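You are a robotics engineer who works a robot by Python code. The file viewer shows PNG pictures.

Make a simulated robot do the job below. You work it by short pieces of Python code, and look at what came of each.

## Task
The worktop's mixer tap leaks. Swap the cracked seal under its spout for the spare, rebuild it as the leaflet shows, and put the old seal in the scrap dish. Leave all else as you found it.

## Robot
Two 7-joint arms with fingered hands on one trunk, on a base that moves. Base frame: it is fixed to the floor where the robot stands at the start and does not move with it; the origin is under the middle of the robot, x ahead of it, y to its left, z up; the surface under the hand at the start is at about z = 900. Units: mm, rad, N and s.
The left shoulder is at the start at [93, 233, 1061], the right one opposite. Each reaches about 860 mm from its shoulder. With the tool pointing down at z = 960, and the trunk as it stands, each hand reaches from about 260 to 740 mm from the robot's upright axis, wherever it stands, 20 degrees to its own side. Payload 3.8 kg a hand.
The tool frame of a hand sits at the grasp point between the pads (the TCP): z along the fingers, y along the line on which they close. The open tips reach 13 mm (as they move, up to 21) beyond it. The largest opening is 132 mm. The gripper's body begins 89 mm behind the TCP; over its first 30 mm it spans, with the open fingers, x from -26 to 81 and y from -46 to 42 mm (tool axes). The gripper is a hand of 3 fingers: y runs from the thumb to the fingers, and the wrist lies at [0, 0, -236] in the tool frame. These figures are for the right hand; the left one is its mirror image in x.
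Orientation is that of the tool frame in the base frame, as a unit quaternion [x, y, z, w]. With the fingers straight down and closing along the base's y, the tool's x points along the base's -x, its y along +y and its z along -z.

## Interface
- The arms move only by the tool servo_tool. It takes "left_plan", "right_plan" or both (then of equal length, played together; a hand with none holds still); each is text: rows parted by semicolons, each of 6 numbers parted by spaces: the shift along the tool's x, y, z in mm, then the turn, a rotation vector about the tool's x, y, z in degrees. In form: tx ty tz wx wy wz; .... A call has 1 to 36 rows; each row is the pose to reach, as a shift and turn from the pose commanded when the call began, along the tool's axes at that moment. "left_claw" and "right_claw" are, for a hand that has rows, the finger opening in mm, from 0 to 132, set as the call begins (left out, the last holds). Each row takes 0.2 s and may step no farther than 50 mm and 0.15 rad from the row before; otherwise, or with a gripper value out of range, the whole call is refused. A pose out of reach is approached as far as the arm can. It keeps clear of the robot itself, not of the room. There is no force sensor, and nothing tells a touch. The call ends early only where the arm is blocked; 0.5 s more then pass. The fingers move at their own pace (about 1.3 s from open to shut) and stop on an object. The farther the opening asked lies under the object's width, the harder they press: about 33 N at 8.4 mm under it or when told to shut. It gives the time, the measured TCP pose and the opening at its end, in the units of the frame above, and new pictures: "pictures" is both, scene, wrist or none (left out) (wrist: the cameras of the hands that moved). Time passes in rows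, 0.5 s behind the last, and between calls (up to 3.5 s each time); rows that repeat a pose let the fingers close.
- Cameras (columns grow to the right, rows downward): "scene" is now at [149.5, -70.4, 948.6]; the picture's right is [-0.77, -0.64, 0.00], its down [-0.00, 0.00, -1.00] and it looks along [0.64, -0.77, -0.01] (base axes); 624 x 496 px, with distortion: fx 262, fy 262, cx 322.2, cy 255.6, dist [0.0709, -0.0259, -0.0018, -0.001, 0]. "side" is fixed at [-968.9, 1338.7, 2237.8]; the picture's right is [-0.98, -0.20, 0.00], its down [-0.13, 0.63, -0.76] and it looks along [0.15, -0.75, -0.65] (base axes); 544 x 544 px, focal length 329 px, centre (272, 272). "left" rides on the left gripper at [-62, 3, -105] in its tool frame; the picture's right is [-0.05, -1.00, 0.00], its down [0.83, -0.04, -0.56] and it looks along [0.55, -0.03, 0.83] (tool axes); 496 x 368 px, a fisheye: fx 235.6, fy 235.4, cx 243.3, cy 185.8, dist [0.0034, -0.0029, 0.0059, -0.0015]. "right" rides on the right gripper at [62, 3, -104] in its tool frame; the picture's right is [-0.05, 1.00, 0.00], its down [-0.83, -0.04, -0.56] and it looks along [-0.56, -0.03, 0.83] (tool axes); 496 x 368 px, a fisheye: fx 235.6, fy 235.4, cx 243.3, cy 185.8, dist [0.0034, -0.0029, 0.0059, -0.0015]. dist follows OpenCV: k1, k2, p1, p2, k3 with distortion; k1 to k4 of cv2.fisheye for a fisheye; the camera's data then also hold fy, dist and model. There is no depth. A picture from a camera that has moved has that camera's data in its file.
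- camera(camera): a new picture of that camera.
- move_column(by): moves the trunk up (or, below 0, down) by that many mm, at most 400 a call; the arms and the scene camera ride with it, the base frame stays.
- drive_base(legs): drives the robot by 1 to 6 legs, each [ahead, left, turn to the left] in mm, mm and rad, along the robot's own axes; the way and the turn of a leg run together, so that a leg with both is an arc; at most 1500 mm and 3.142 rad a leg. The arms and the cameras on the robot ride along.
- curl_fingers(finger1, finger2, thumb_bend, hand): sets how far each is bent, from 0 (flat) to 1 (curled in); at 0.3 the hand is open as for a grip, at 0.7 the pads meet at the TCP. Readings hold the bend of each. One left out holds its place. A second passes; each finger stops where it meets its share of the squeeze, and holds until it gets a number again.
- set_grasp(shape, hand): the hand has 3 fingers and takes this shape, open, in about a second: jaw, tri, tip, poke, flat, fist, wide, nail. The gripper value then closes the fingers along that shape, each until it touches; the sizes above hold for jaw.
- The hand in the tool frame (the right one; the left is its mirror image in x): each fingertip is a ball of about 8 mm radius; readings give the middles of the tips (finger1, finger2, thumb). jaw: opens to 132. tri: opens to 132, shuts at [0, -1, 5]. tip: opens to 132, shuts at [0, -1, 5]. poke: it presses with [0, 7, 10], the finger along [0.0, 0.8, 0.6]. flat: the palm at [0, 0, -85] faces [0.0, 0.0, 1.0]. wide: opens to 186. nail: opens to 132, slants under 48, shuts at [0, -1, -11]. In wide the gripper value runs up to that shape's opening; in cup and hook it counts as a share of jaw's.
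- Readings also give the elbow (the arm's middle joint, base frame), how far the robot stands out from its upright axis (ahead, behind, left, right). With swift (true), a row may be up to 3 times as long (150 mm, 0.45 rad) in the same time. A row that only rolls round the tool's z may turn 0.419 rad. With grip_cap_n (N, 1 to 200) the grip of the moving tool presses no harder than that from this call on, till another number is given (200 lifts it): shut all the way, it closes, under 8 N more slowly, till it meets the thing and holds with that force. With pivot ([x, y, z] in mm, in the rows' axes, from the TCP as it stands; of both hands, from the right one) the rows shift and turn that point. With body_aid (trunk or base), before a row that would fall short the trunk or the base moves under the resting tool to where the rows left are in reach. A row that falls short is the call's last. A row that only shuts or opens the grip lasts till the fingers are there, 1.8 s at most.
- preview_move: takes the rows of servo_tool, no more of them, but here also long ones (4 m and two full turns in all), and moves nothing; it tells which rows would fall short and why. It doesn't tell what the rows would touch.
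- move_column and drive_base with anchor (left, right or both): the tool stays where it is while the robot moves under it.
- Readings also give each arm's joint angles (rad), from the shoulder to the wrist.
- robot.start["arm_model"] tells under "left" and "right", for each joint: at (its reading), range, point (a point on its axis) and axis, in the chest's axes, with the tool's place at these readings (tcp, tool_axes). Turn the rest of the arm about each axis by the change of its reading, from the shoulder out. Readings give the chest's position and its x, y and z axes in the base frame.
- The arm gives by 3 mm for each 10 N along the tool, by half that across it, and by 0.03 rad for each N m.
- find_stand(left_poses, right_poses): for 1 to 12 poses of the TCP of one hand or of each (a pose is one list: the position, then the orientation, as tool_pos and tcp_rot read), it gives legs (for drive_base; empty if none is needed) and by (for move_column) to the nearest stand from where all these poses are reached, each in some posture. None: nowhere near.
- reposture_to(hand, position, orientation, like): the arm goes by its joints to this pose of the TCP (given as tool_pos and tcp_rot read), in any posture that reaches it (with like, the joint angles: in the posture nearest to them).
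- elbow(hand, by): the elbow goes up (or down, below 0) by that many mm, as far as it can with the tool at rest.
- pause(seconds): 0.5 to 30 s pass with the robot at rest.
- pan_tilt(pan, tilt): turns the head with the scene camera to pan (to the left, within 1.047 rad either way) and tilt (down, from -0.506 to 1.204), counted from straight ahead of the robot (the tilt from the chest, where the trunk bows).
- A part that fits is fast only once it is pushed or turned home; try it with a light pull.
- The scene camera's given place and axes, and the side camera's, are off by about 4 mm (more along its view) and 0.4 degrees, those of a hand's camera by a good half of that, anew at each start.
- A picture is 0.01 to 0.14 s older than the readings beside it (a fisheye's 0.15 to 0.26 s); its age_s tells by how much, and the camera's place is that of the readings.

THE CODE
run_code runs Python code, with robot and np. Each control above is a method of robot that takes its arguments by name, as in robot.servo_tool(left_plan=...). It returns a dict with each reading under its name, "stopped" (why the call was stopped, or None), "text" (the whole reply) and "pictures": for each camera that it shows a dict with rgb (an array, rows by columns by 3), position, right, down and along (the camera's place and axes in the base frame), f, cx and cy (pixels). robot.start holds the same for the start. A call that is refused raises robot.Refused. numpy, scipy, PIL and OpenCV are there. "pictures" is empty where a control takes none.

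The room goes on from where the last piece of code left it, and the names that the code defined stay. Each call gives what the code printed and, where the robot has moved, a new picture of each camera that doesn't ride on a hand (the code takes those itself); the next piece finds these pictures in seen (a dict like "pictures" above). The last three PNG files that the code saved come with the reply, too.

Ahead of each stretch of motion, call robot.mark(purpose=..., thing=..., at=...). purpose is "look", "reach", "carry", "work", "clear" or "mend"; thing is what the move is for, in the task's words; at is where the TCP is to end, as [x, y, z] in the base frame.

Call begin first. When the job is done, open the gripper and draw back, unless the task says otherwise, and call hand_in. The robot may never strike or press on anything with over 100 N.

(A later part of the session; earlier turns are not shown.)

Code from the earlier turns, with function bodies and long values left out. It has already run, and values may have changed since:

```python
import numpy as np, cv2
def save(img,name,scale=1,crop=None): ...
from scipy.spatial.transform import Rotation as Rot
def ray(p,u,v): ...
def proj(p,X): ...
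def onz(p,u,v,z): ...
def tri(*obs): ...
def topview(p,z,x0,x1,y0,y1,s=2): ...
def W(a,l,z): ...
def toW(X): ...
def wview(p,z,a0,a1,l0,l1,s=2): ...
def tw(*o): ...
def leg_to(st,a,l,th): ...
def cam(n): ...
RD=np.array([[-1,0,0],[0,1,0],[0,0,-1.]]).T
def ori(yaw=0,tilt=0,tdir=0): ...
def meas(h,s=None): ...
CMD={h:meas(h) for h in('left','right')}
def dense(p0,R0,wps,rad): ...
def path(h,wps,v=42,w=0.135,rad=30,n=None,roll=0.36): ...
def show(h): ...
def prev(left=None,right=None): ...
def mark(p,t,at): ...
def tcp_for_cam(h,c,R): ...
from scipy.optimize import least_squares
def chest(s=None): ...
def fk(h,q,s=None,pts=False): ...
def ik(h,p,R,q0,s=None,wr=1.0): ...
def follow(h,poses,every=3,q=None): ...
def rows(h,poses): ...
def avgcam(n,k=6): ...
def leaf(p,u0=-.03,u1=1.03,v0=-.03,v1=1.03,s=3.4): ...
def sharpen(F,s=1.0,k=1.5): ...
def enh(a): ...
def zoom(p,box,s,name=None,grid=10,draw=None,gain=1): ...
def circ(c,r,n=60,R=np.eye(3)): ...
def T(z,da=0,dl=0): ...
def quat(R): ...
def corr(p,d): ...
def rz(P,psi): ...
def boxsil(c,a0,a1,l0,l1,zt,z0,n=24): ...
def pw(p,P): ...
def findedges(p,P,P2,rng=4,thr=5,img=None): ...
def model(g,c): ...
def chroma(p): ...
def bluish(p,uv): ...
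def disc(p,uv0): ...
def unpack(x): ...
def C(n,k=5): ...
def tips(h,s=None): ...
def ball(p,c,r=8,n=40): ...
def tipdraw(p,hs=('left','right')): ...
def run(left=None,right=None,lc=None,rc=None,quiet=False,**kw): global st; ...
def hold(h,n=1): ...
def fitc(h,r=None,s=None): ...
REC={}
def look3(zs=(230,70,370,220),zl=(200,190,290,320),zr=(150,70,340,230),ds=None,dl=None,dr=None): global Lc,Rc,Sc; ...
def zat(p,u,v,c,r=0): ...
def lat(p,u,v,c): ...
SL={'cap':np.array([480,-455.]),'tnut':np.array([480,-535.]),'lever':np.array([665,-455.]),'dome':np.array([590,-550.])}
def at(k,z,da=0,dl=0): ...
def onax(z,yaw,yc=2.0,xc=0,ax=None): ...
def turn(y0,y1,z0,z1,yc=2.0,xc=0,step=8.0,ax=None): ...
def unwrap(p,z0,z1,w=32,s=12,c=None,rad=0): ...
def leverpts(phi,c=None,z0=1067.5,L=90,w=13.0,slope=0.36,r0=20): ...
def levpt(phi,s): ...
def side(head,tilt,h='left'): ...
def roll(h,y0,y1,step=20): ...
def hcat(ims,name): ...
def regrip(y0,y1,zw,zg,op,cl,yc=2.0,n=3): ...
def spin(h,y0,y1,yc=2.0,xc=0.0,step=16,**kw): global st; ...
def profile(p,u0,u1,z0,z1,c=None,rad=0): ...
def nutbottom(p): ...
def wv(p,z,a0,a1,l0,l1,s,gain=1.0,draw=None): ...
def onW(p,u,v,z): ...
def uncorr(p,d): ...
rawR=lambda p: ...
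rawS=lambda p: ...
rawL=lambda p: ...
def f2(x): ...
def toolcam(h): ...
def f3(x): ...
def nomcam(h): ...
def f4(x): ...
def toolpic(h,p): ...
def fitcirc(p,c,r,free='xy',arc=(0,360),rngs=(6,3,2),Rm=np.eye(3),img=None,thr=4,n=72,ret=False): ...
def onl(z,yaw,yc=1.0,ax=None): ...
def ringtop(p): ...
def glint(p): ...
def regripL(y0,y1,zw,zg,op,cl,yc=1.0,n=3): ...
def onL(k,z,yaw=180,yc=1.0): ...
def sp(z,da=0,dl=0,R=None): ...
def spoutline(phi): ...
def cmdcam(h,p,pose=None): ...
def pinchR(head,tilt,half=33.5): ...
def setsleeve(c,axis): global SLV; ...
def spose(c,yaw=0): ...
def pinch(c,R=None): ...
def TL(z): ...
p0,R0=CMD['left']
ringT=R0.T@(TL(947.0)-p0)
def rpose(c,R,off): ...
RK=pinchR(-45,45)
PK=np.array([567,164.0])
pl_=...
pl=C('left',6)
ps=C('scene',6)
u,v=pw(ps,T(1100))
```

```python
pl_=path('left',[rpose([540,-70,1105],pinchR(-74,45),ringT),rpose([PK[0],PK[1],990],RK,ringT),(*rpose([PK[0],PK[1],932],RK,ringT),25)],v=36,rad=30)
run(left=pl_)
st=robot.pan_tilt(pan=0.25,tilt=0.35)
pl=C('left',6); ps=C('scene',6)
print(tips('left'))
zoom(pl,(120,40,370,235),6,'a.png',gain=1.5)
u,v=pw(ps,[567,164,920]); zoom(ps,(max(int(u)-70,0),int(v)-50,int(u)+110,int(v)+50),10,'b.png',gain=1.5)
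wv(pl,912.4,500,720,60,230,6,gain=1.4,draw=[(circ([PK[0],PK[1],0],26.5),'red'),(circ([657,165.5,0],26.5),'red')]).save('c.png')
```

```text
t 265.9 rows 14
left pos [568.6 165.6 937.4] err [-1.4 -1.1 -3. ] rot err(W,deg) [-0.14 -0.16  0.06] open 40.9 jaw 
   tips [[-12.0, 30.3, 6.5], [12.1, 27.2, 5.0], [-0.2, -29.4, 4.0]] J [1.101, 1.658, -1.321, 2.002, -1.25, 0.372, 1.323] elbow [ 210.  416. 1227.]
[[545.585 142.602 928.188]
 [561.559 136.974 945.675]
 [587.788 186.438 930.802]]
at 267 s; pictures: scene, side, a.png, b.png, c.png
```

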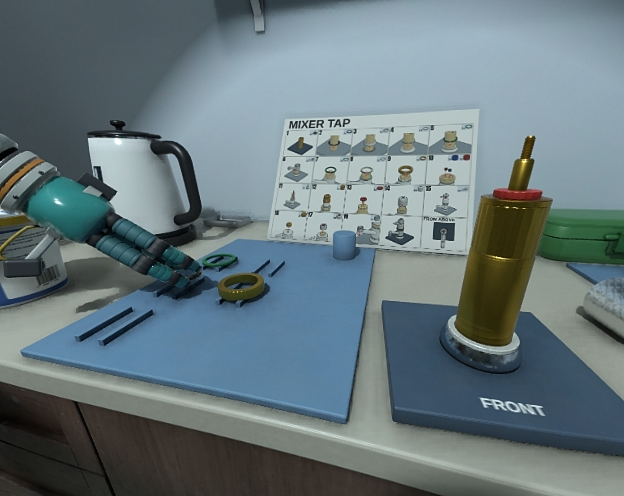

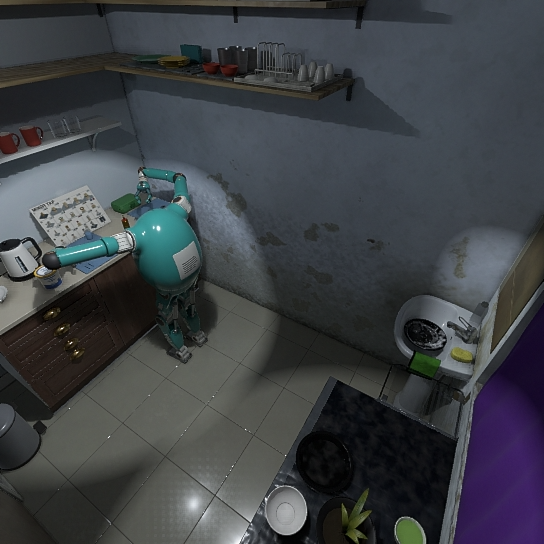

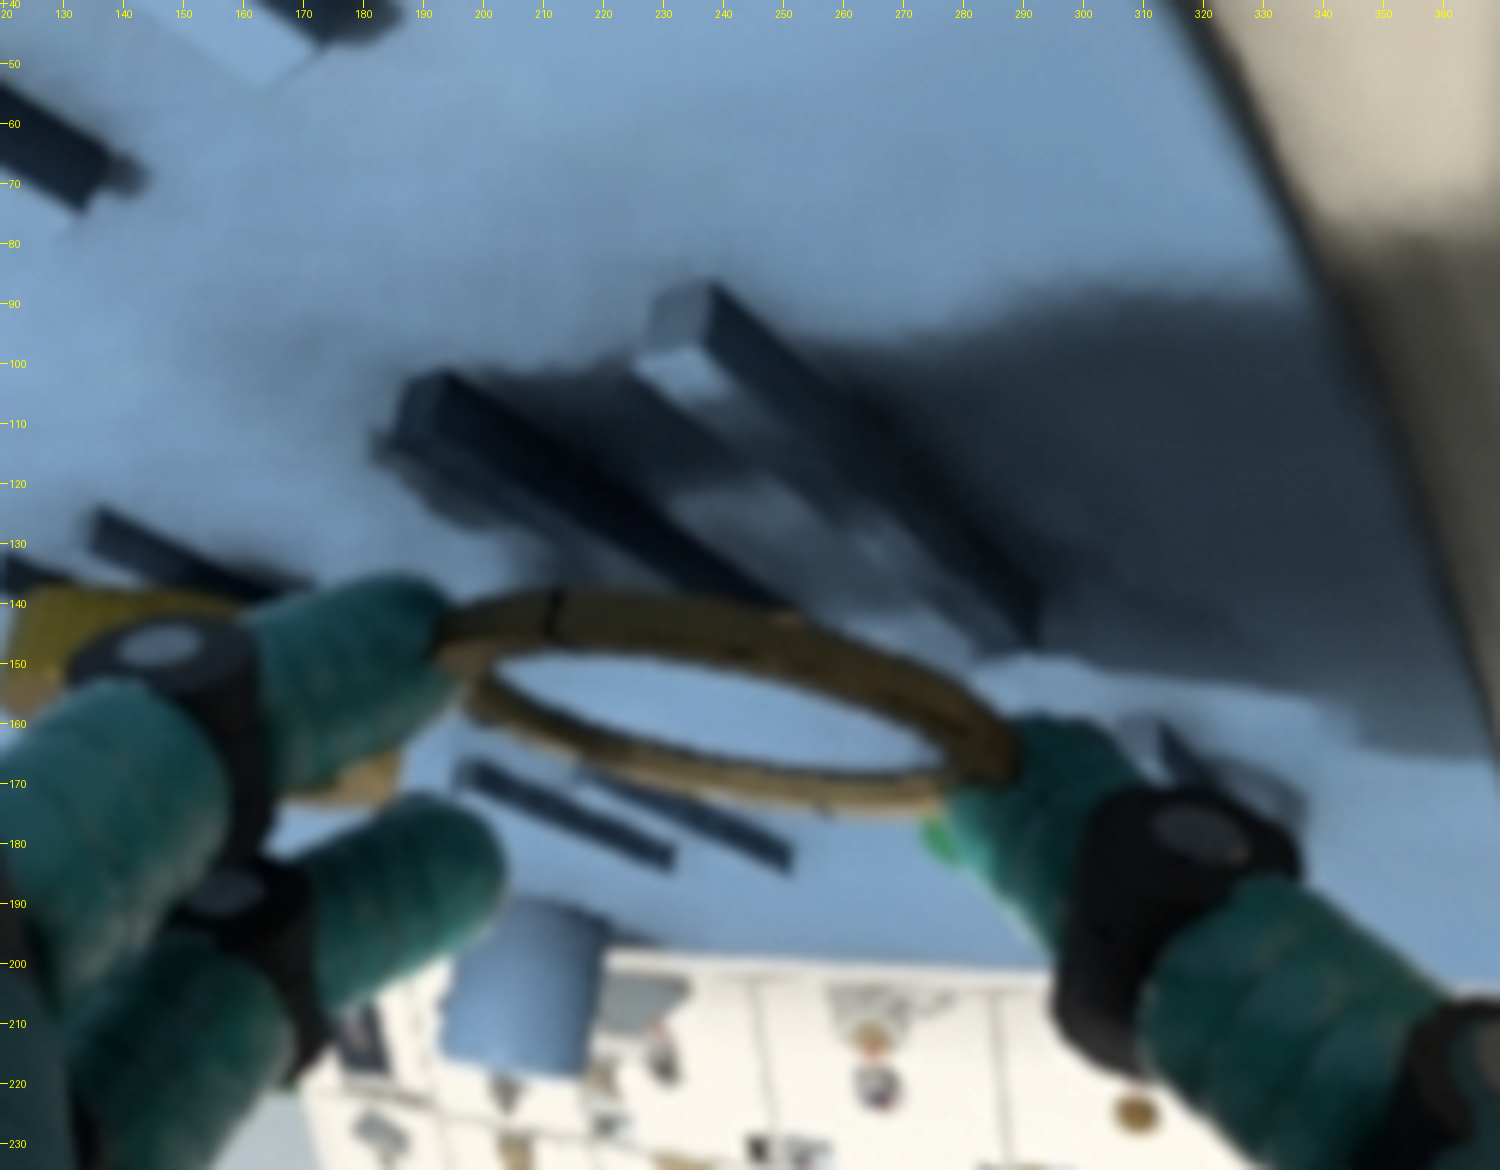

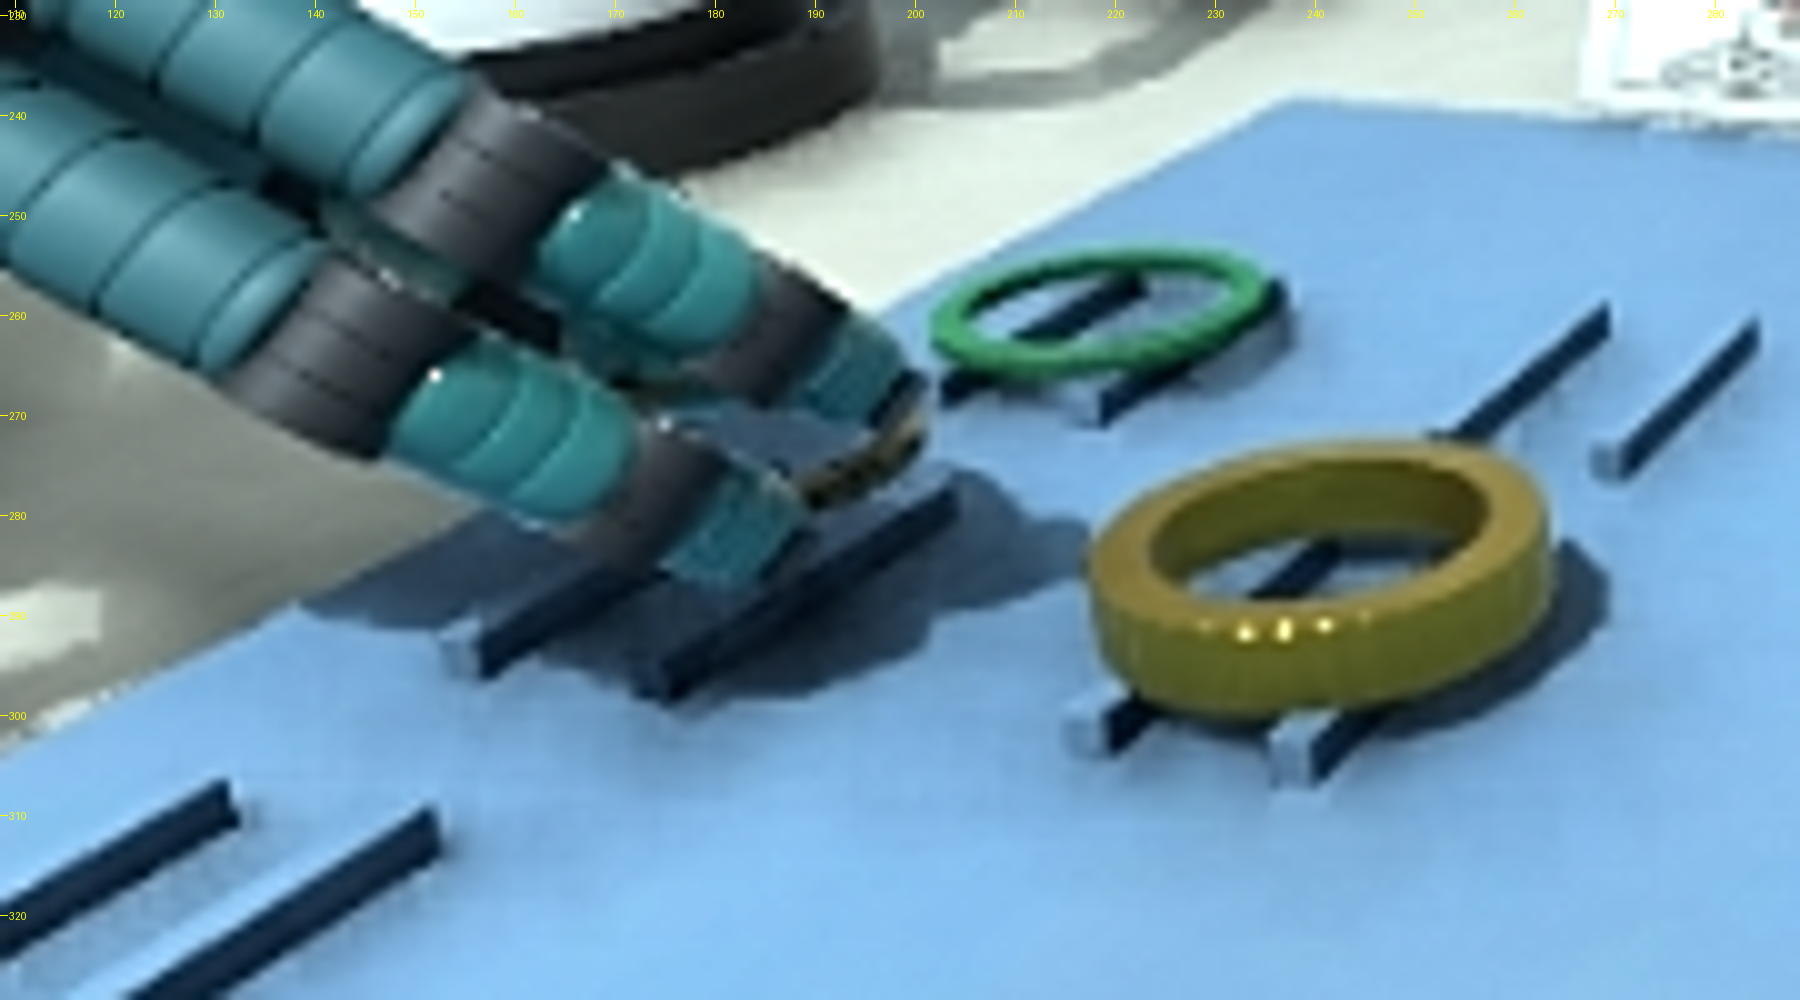

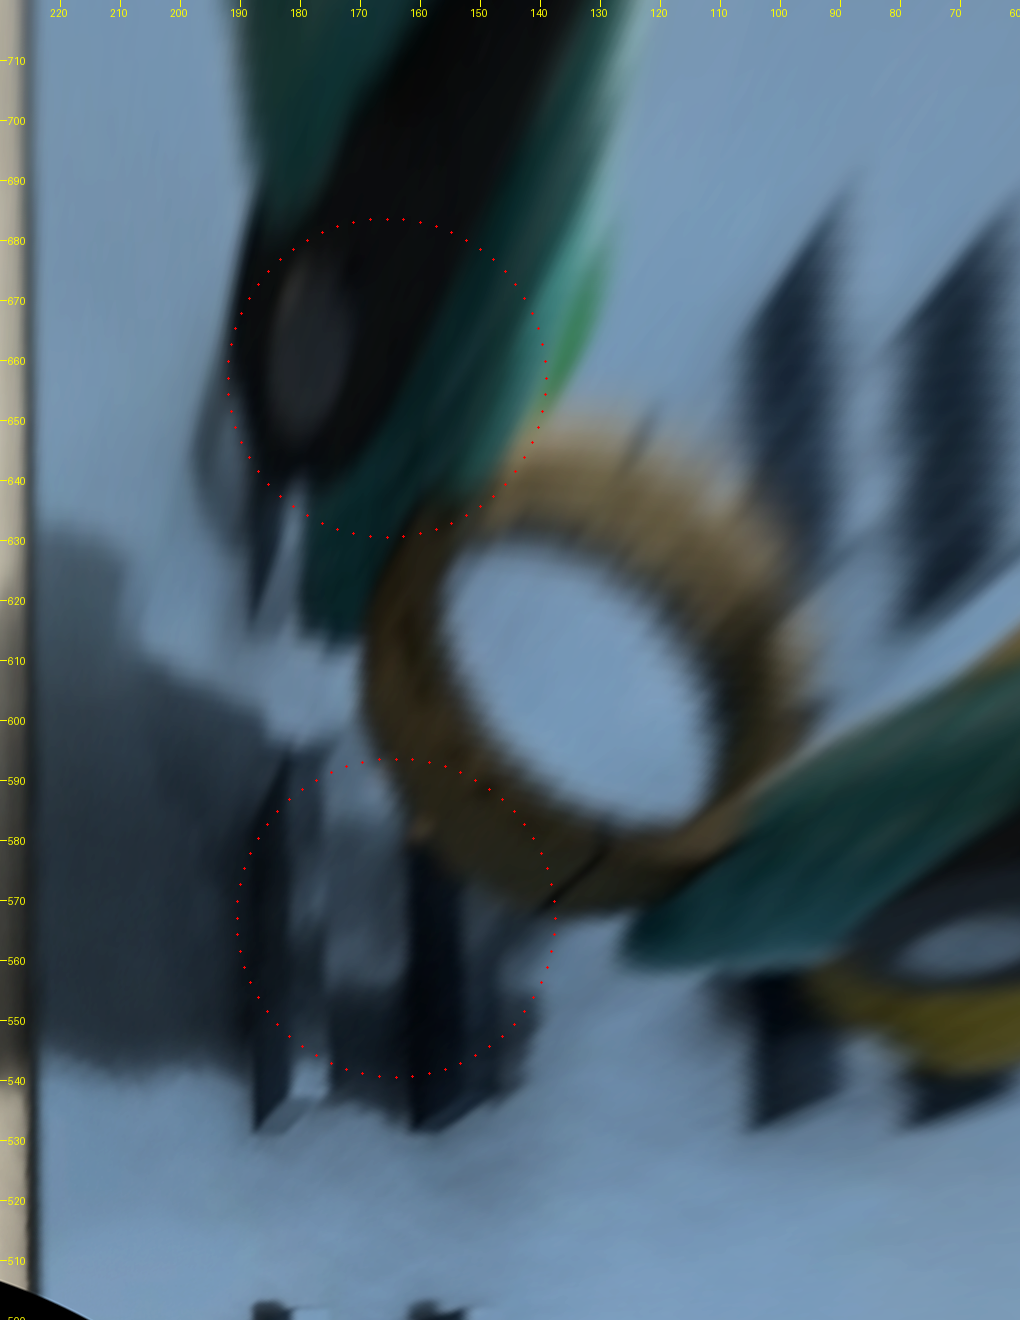

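```python
RK2=pinchR(-25,45)
run(left=path('left',[rpose([567,164.5,917.3],RK2,ringT)],v=8))
pl=C('left',4)
a1=zoom(pl,(150,90,340,215),5,gain=1.5)
mark('reach','spare seal',[657,165.5,921])
p0,R0=CMD['left']
run(left=hold('left',3),lc=70,grip_cap_n=200,quiet=True)
pl=C('left',4)
a2=zoom(pl,(150,90,340,215),5,gain=1.5)
hcat([a1,a2],'a.png')
```

```text
t 268.6 rows 4
left pos [567.4 166.1 925.9] err [-1.6 -2.   0.2] rot err(W,deg) [-0.35 -0.18  0.02] open 41.3 jaw 
   tips [[-12.4, 30.5, 5.0], [12.6, 27.4, 6.2], [-0.2, -29.4, 4.0]] J [1.004, 1.637, -1.244, 2.182, -2.334, 0.478, 2.616] elbow [ 210.  417. 1219.]
at 270 s; pictures: scene, side, a.png
```

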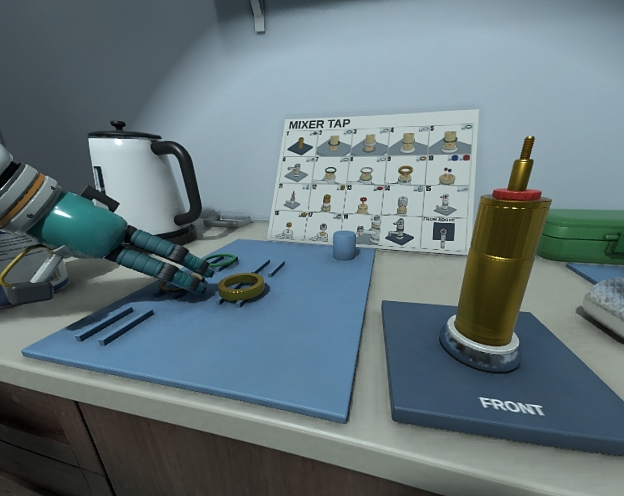

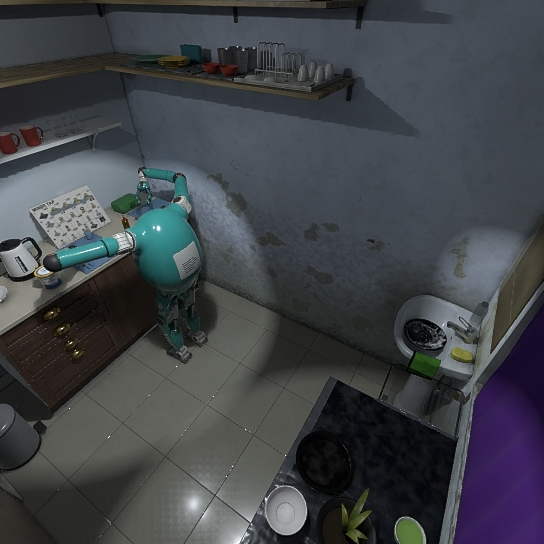

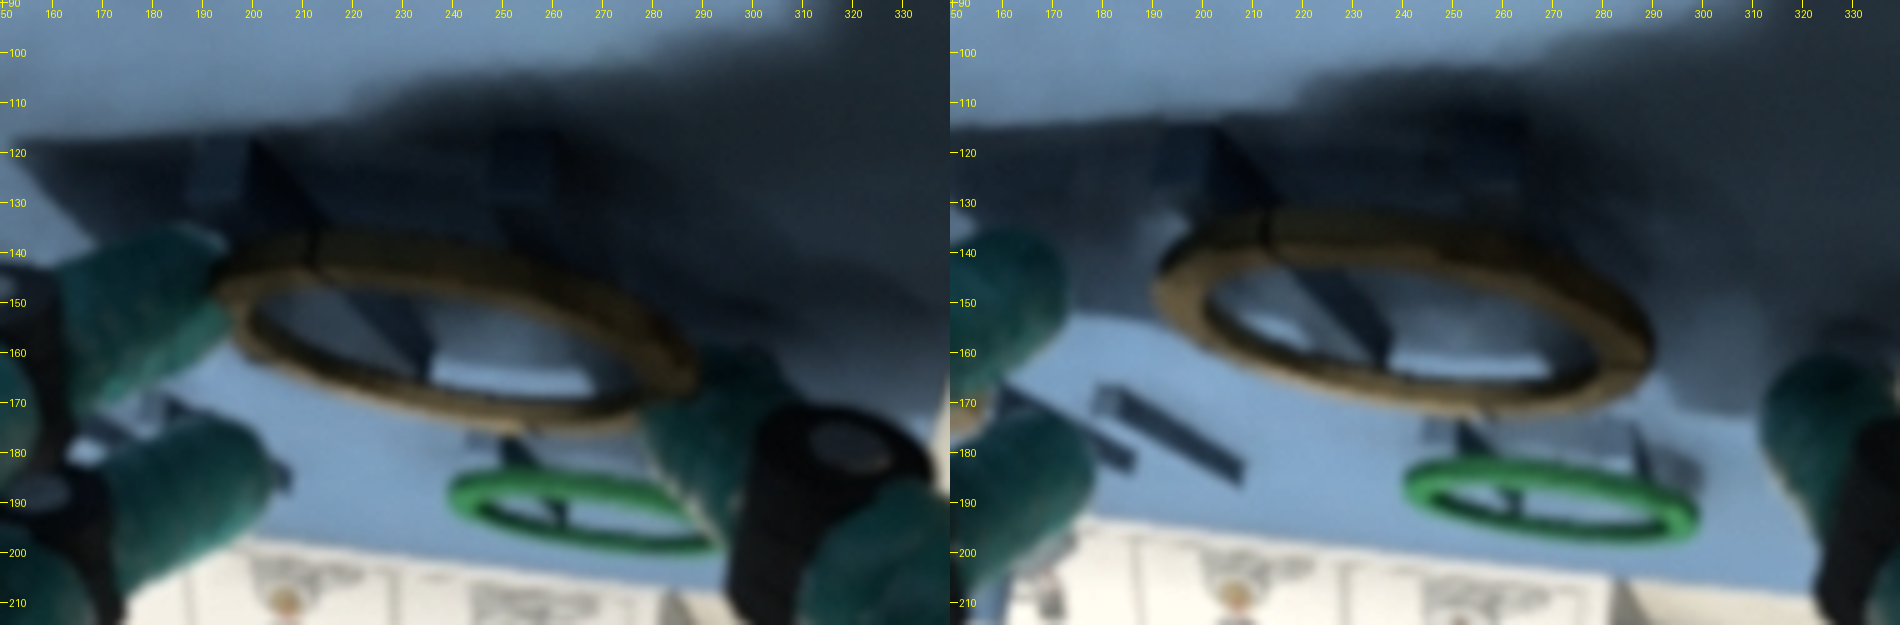

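```python
SL['old']=np.array([567,164.5])
p0,R0=CMD['left']
pl_=path('left',[(p0+[0,0,30],R0),(onL('spare',975)[0]+[-25,0,0],ori(175,12,-25)),onL('spare',950)],v=30,rad=20)
prev(left=pl_); follow('left',pl_,2)
```

```text
9 rows: every row is in reach
left fingertips at the last pose, as now bent (base frame): [[647.0, -108.0, 944.0], [670.0, -117.0, 944.0], [690.0, -27.0, 944.0]]
0 [ 1.04  1.65 -1.25  2.18 -2.26  0.49  2.56] 0.0 [ 210.  417. 1225.]
2 [ 1.22  1.59 -1.24  2.08 -1.86  0.73  2.33] 0.0 [ 237.  406. 1232.]
4 [ 1.37  1.41 -1.25  1.84 -1.63  1.06  2.21] 0.0 [ 291.  379. 1226.]
6 [ 1.48  1.2  -1.29  1.52 -1.51  1.34  2.14] 0.0 [ 347.  335. 1221.]
8 [ 1.52  1.02 -1.34  1.22 -1.48  1.48  2.09] 0.0 [ 385.  290. 1209.]
at 270 s; pictures: scene, side
```

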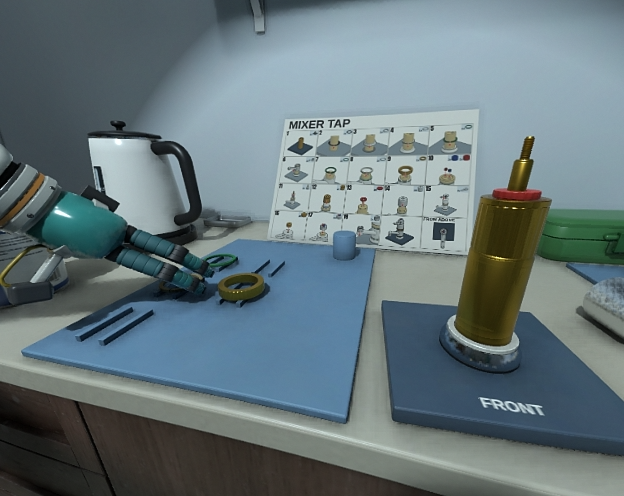

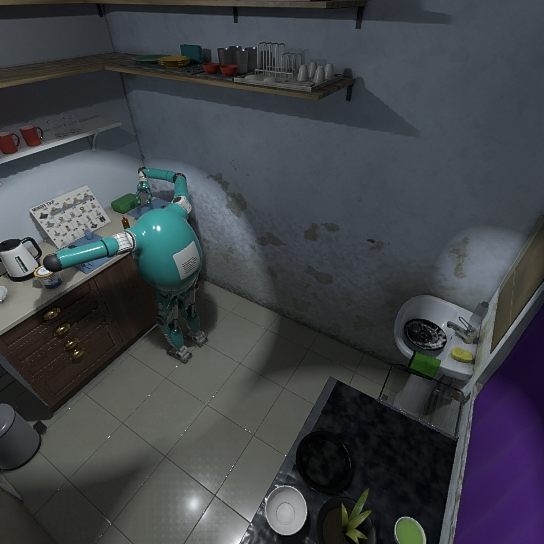

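```python
run(left=pl_)
pl=C('left',8); PSP=pl
q=cmdcam('left',pl)
for pp in (pl,q):
    print(fitcirc(pp,[657,165.5,914.7],26.5,'xyr'),fitcirc(pp,[657,165.5,914.7],21.8,'xyr'))
print(fitcirc(pl,[567,164.5,917],26.5,'xy'),tips('left'))
hcat([wv(pl,914.7,610,705,115,215,9,gain=1.3,draw=[(circ([657,165.5,0],26.5),'red'),(circ([657,165.5,0],21.8),'red')]),zoom(pl,(130,40,360,250),4,gain=1.3)],'a.png')
```

```text
t 272.8 rows 9
left pos [656.9 167.  948.7] err [-0.6 -0.6 -1.3] rot err(W,deg) [-0.13  0.09  0.06] open 70.8 jaw 
   tips [[-11.3, 43.2, 4.1], [11.3, 42.3, 5.1], [-0.1, -44.1, 3.6]] J [1.517, 1.021, -1.326, 1.23, -1.482, 1.487, 2.1] elbow [ 384.  291. 1207.]
(array([657.1 , 167.79, 914.7 ]), np.float64(24.47), 52, 0.48) (array([654.48, 164.35, 914.7 ]), np.float64(23.33), 48, 0.54)
(array([658.8 , 167.84, 914.7 ]), np.float64(24.34), 52, 0.7) (array([657.97, 164.48, 914.7 ]), np.float64(21.78), 49, 0.49)
(array([564.36, 166.22, 917.  ]), 26.5, 35, 0.22) [[645.633 123.826 944.719]
 [668.231 124.746 943.68 ]
 [656.745 211.138 944.998]]
at 273 s; pictures: scene, side, a.png
```

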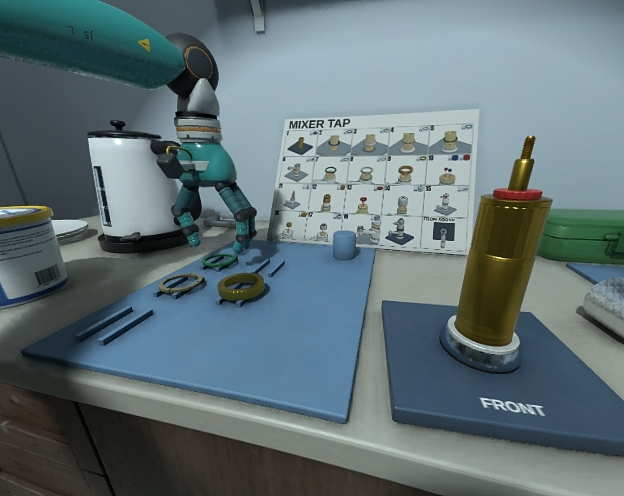

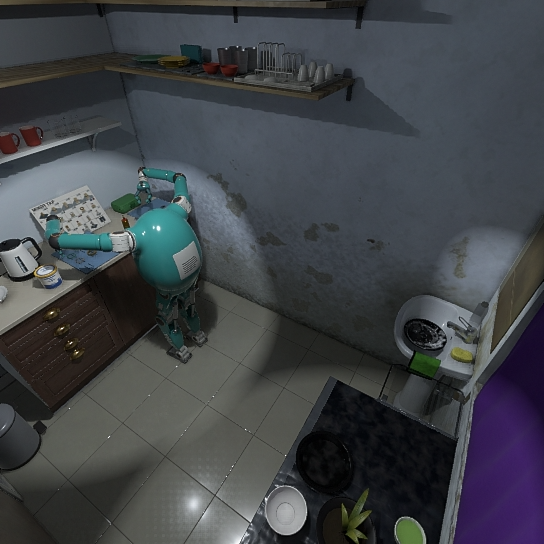

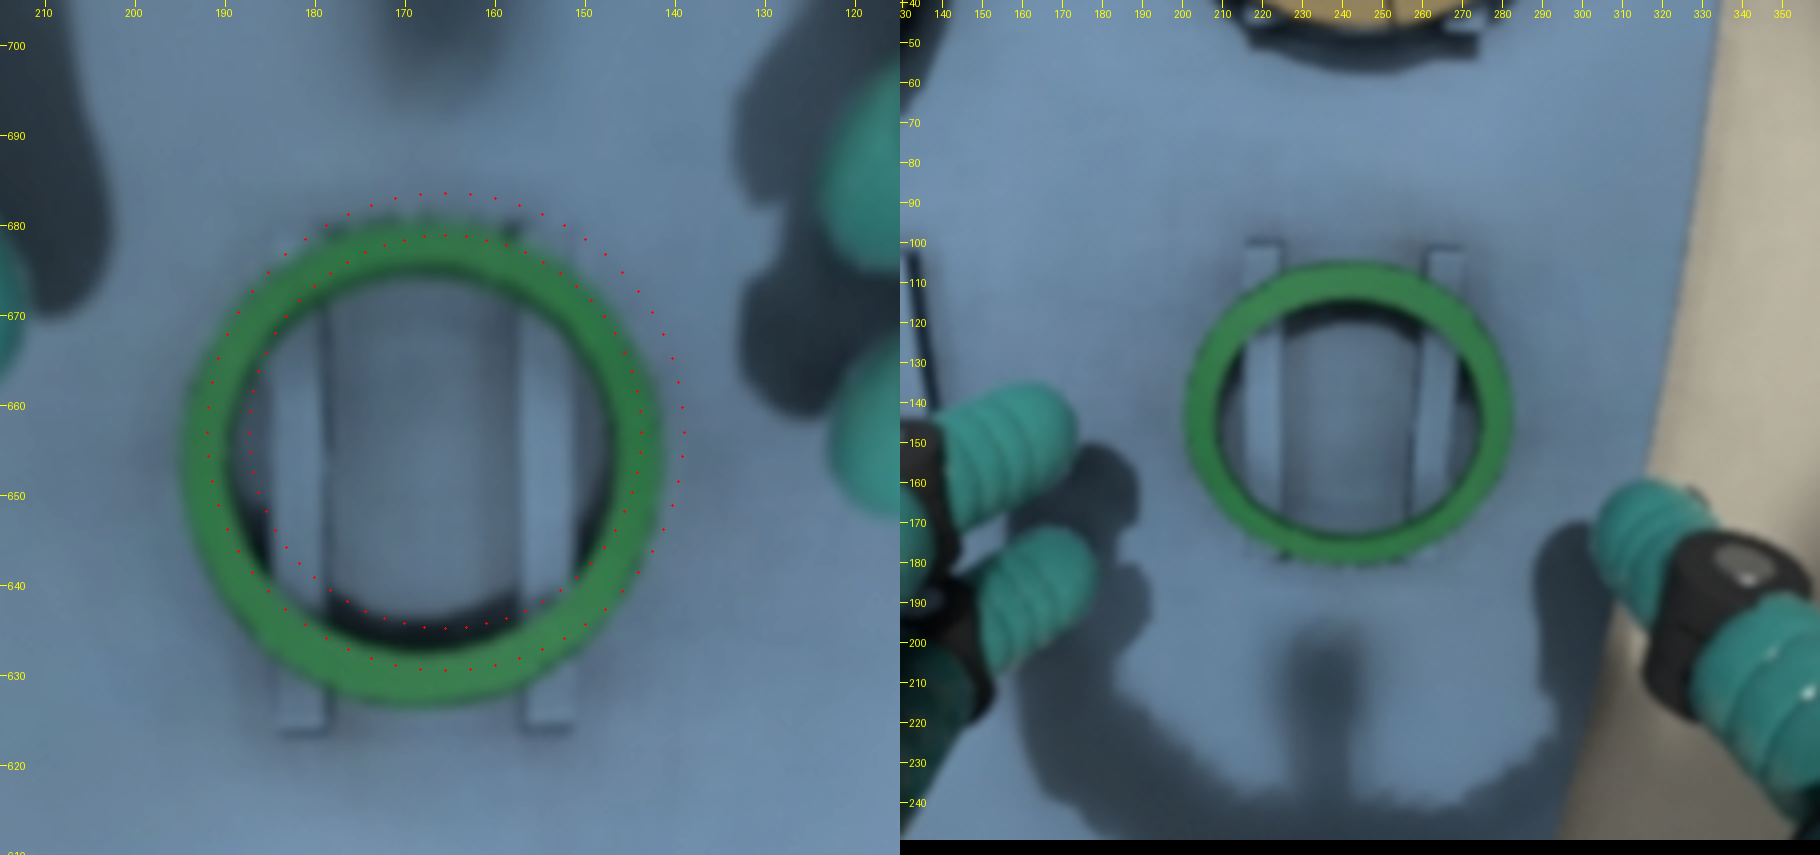

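```python
def green(p):
    a=p['rgb'].astype(np.float32); return np.clip((a[...,1]-a[...,2])*4+60,0,255)
def ringpts(p,c,r=24.2,Rm=np.eye(3),img=None,w=6,n=90,arc=(0,360),minc=25):
    """middle line of a ring's band, from radial profiles"""
    img=green(p) if img is None else img
    out=[]
    for t in np.radians(np.linspace(arc[0],arc[1],n,endpoint=False)):
        rr=np.linspace(r-w,r+w,61); P=np.array(c)+np.stack([rr*np.cos(t),rr*np.sin(t),0*rr],-1)@Rm.T
        uv=pw(p,P).astype(np.float32); v=cv2.remap(img,uv[None,:,0],uv[None,:,1],cv2.INTER_CUBIC)[0]
        base=max(v[:4].mean(),v[-4:].mean()); top=v.max()
        if top-base<minc: continue
        wgt=np.clip((v-base)/(top-base)-0.3,0,0.4); k=(wgt*np.arange(61)).sum()/wgt.sum()
        out.append((t,np.interp(k,np.arange(61),uv[:,0]),np.interp(k,np.arange(61),uv[:,1])))
    return np.array(out)
def fitring(ps,c,r=24.2,free='xy',nrm=(0,0),its=3,imgs=None,**kw):
    ps=ps if isinstance(ps,list) else [ps]
    x={'x':c[0],'y':c[1],'z':c[2],'r':r,'p':nrm[0],'q':nrm[1]}
    RM=lambda x:Rot.from_rotvec(np.radians([x['p'],x['q'],0])).as_matrix()
    for it in range(its):
        E=[ringpts(p,[x['x'],x['y'],x['z']],x['r'],RM(x),img=None if imgs is None else imgs[i],**kw) for i,p in enumerate(ps)]
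        def f(v):
            y=dict(x); y.update(zip(free,v)); o=[]
            for p,e in zip(ps,E):
                cur=pw(p,circ([y['x'],y['y'],y['z']],y['r'],360,RM(y))); tg=np.roll(cur,-1,0)-np.roll(cur,1,0); tg/=np.linalg.norm(tg,axis=1)[:,None]
                d=e[:,None,1:]-cur[None]; j=(d**2).sum(-1).argmin(1); dd=d[np.arange(len(e)),j]
                o.append(dd[:,0]*tg[j,1]-dd[:,1]*tg[j,0])
            return np.concatenate(o)
        s=least_squares(f,[x[k] for k in free],loss='cauchy',f_scale=.4,diff_step=None,x_scale=1.0); x.update(zip(free,s.x))
    return {k:round(float(v),2) for k,v in x.items()},[len(e) for e in E],round(float(np.median(abs(s.fun))),2)
for pp in (pl,q):
    print(fitring(pp,[654,168,914.7],free='xyr'),fitring(pp,[654,168,914.7],free='xyzpq'))
ps=C('scene',6)
print(fitring(ps,[655,167,914.7],free='xy',w=9))
```

```text
({'x': 653.63, 'y': 168.14, 'z': 914.7, 'r': 24.01, 'p': 0.0, 'q': 0.0}, [90], 0.09) ({'x': 654.08, 'y': 168.16, 'z': 913.72, 'r': 24.2, 'p': -0.03, 'q': 0.23}, [90], 0.08)
({'x': 655.77, 'y': 169.59, 'z': 914.7, 'r': 24.05, 'p': 0.0, 'q': 0.0}, [90], 0.09) ({'x': 656.14, 'y': 169.59, 'z': 913.87, 'r': 24.2, 'p': 0.27, 'q': 0.12}, [90], 0.08)
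({'x': 658.24, 'y': 167.87, 'z': 914.7, 'r': 24.2, 'p': 0.0, 'q': 0.0}, [90], 0.13)
at 273 s; pictures: none, as the robot has not moved
```

```python
SP=np.array([655.8,169.4])
run(left=path('left',[onl(920.7,180,0.8,SP)],v=12),lc=64)
pl=C('left',4); a1=zoom(pl,(150,90,340,235),5,gain=1.3)
print(fitring(cmdcam('left',pl),[*SP,914.7],free='xyzpq'))
run(left=hold('left',4),lc=43,grip_cap_n=8)
pl=C('left',4); a2=zoom(pl,(150,90,340,235),5,gain=1.3)
print(tips('left'))
hcat([a1,a2],'a.png')
```

```text
t 274.0 rows 4
left pos [655.7 168.9 922. ] err [-0.1 -1.3  1.3] rot err(W,deg) [-0.47  0.03 -0.05] open 63.2 jaw 
   tips [[-11.8, 39.3, 4.8], [11.5, 38.8, 5.5], [0.5, -41.0, 4.5]] J [1.471, 1.014, -1.333, 1.232, -1.501, 1.435, 2.096] elbow [ 388.  291. 1193.]
({'x': 655.13, 'y': 168.47, 'z': 913.38, 'r': 24.2, 'p': 0.49, 'q': 0.12}, [90], 0.12)
t 275.3 rows 4
left pos [655.9 169.  922.1] err [ 0.1 -1.2  1.4] rot err(W,deg) [-0.3  -0.29 -0.05] open 46.4 jaw 
   tips [[-12.4, 32.0, 4.7], [12.4, 31.6, 5.4], [-0.1, -31.0, 3.3]] J [1.473, 1.014, -1.335, 1.232, -1.501, 1.436, 2.096] elbow [ 388.  291. 1193.]
[[643.537 137.028 917.504]
 [668.34  137.401 916.926]
 [655.89  200.022 918.638]]
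at 275 s; pictures: scene, side, a.png
```

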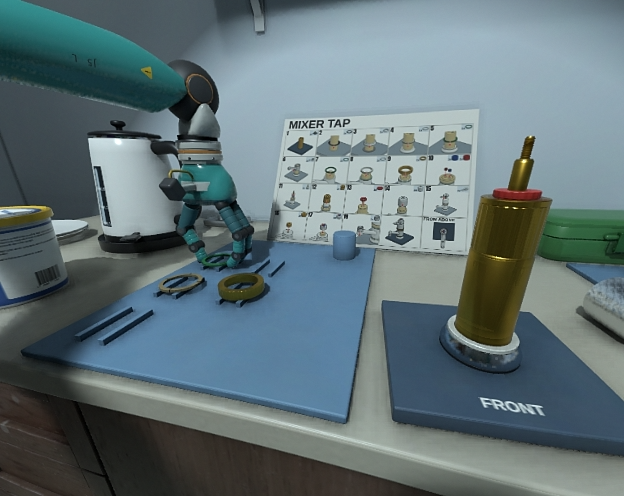

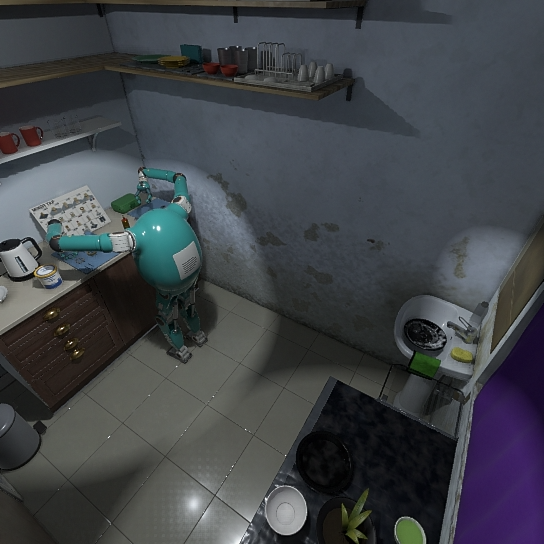

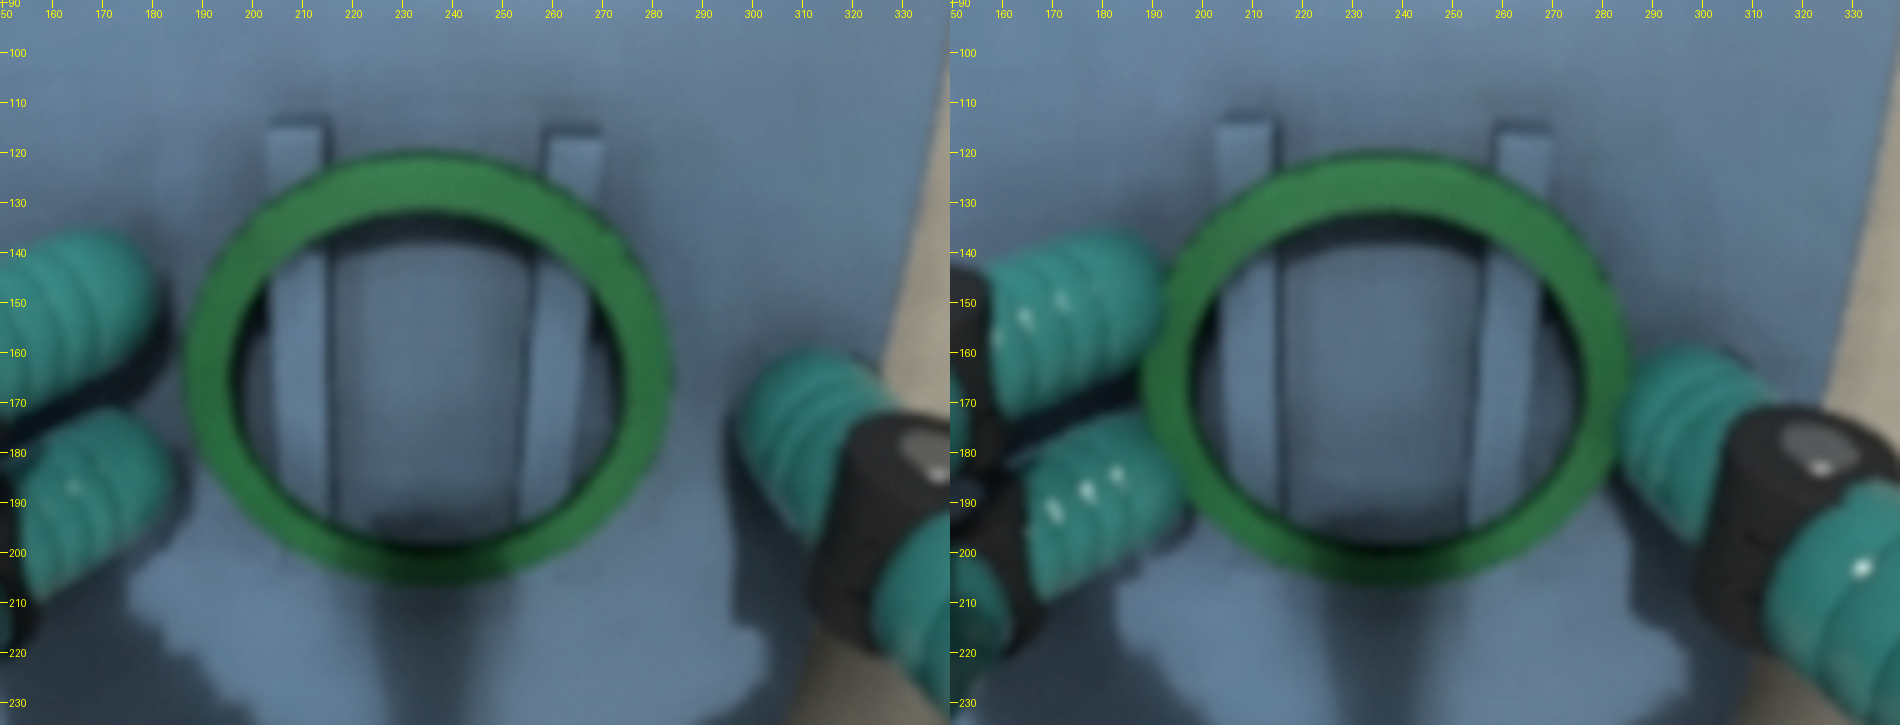

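```python
mark('carry','spare seal',TL(1010))
p0,R0=CMD['left']
run(left=[(p0+[0,0,z],R0) for z in (0,0.5,3,9,17,27)])
pl=C('left',6); zoom(pl,(150,90,340,235),8,'a.png',gain=1.3)
def inhand(h,p,c0=(0,0.8,7),**kw):
    # ring centre in the tool frame, and its lean (deg about the tool's x and y)
    pose=(np.zeros(3),RD)
    qq=cmdcam(h,p,pose); r=fitring(qq,RD@np.array(c0),free='xyzpq',**kw)
    x=r[0]; return np.round(RD.T@[x['x'],x['y'],x['z']],2),np.round(RD.T@[x['p'],x['q'],0],2)[:2],r[1:]
print(inhand('left',pl))
```

```text
t 277.0 rows 6
left pos [655.  168.7 946.7] err [-0.8 -1.5 -1. ] rot err(W,deg) [-0.21 -0.15 -0.05] open 45.8 jaw 
   tips [[-12.4, 32.0, 4.7], [12.4, 31.6, 5.4], [-0.1, -31.0, 3.3]] J [1.508, 1.033, -1.323, 1.248, -1.485, 1.48, 2.103] elbow [ 384.  296. 1205.]
(array([-1.25,  0.78,  6.85]), array([0.69, 0.42]), ([90], 0.09))
at 277 s; pictures: scene, side, a.png
```

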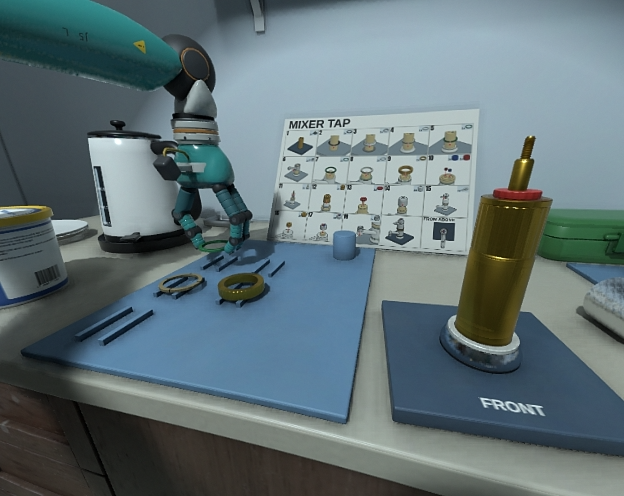

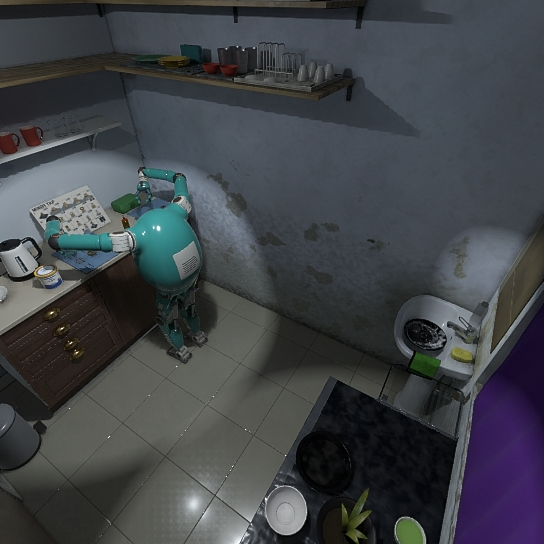

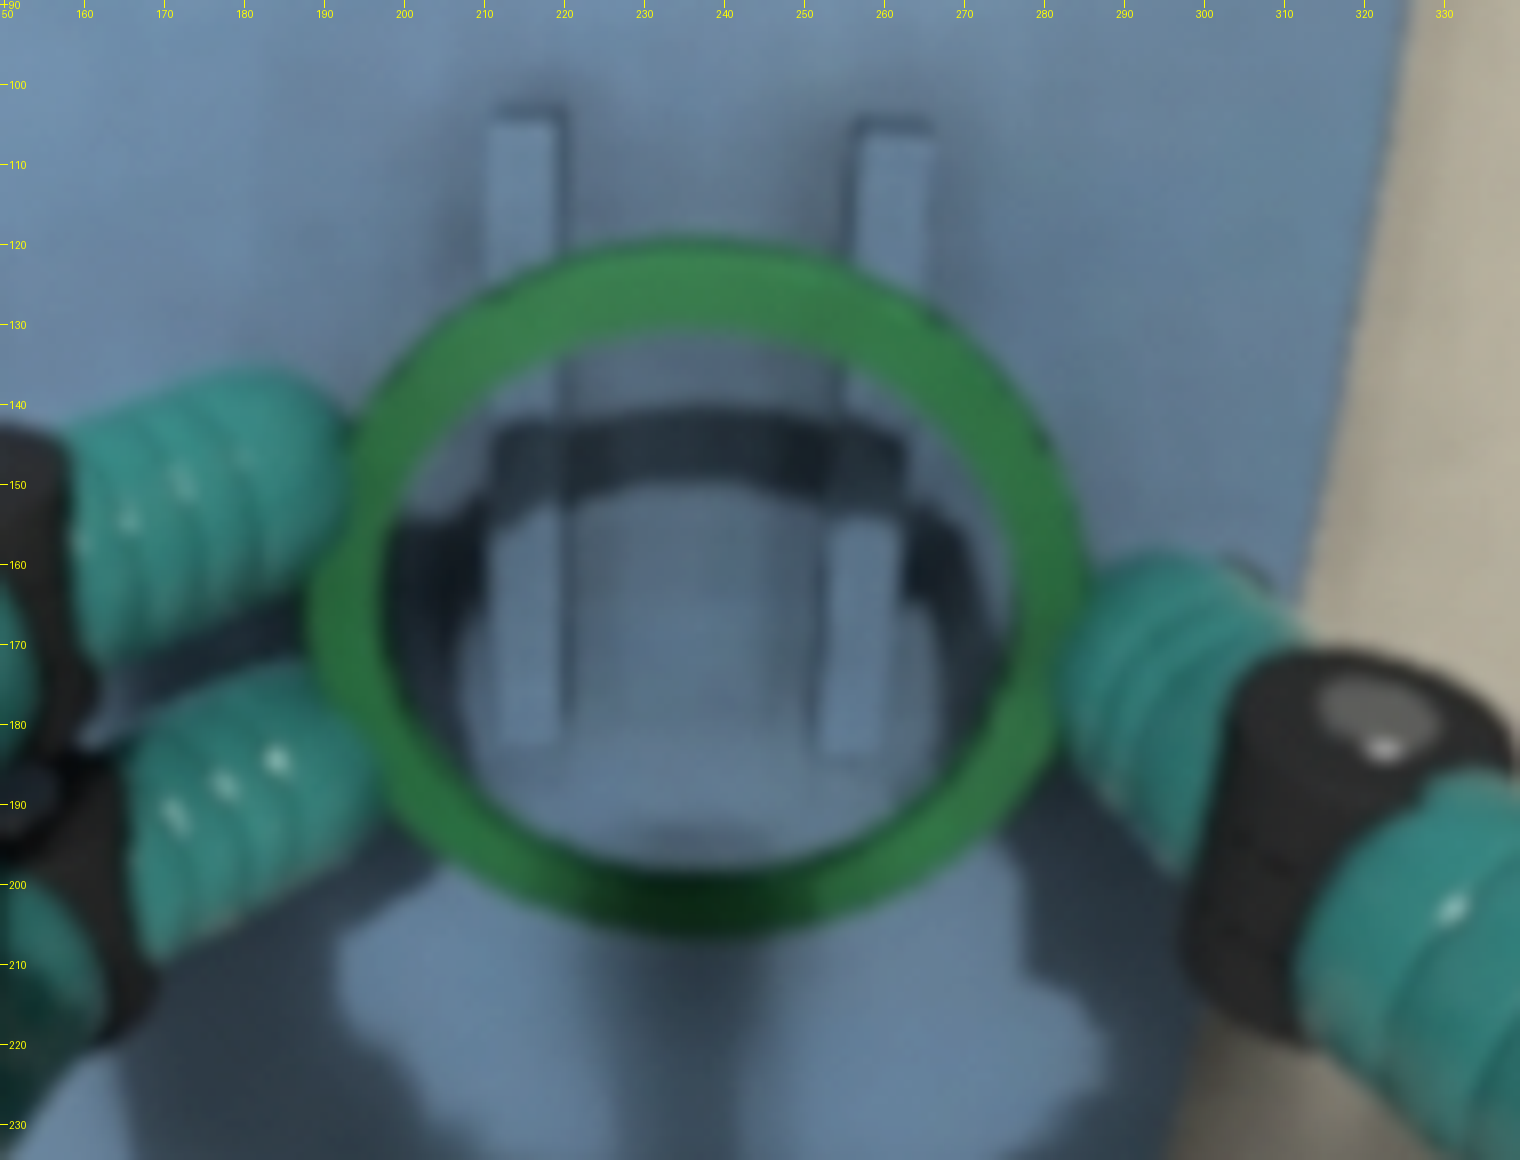

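```python
offS=np.array([-1.25,0.78,6.85]); R180=ori(180)
st=robot.pan_tilt(pan=-0.3,tilt=0.3)
pl_=path('left',[rpose([610,60,1075],R180,offS),rpose([535,-150,1110],R180,offS),rpose(TL(1110),R180,offS),(*rpose(TL(1057),R180,offS),18)],v=34,rad=14)
print(np.round([p+R@offS for p,R in pl_]))
run(left=pl_)
pl=C('left',6); ps=C('scene',8); pr=C('right',8)
print(inhand('left',pl))
zoom(pl,(150,90,340,235),8,'a.png',gain=1.3)
hcat([unwrap(ps,1025,1075,36,12),unwrap(pr,1025,1075,36,12)],'b.png')
```

```text
[[ 650.  159.  954.]
 [ 642.  138.  979.]
 [ 633.  117. 1005.]
 [ 625.   97. 1030.]
 [ 616.   76. 1056.]
 [ 607.   51. 1076.]
 [ 596.   20. 1082.]
 [ 584.  -12. 1087.]
 [ 573.  -43. 1092.]
 [ 562.  -75. 1098.]
 [ 550. -107. 1103.]
 [ 539. -138. 1108.]
 [ 527. -170. 1110.]
 [ 517. -193. 1102.]
 [ 516. -194. 1084.]
 [ 516. -194. 1066.]
 [ 516. -194. 1057.]]
t 282.1 rows 17
left pos [ 517.1 -194.9 1064.4] err [-0.4 -1.7  0.6] rot err(W,deg) [-0.21 -0.15 -0.05] open 45.8 jaw 
   tips [[-12.4, 32.0, 4.7], [12.4, 31.6, 5.4], [-0.1, -31.0, 3.3]] J [1.932, 0.469, -1.297, 1.44, -1.325, 1.609, 2.96] elbow [ 436.   91. 1282.]
(array([-0.24,  0.81,  8.44]), array([1.7 , 3.91]), ([86], 0.24))
at 282 s; pictures: scene, side, a.png, b.png
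```

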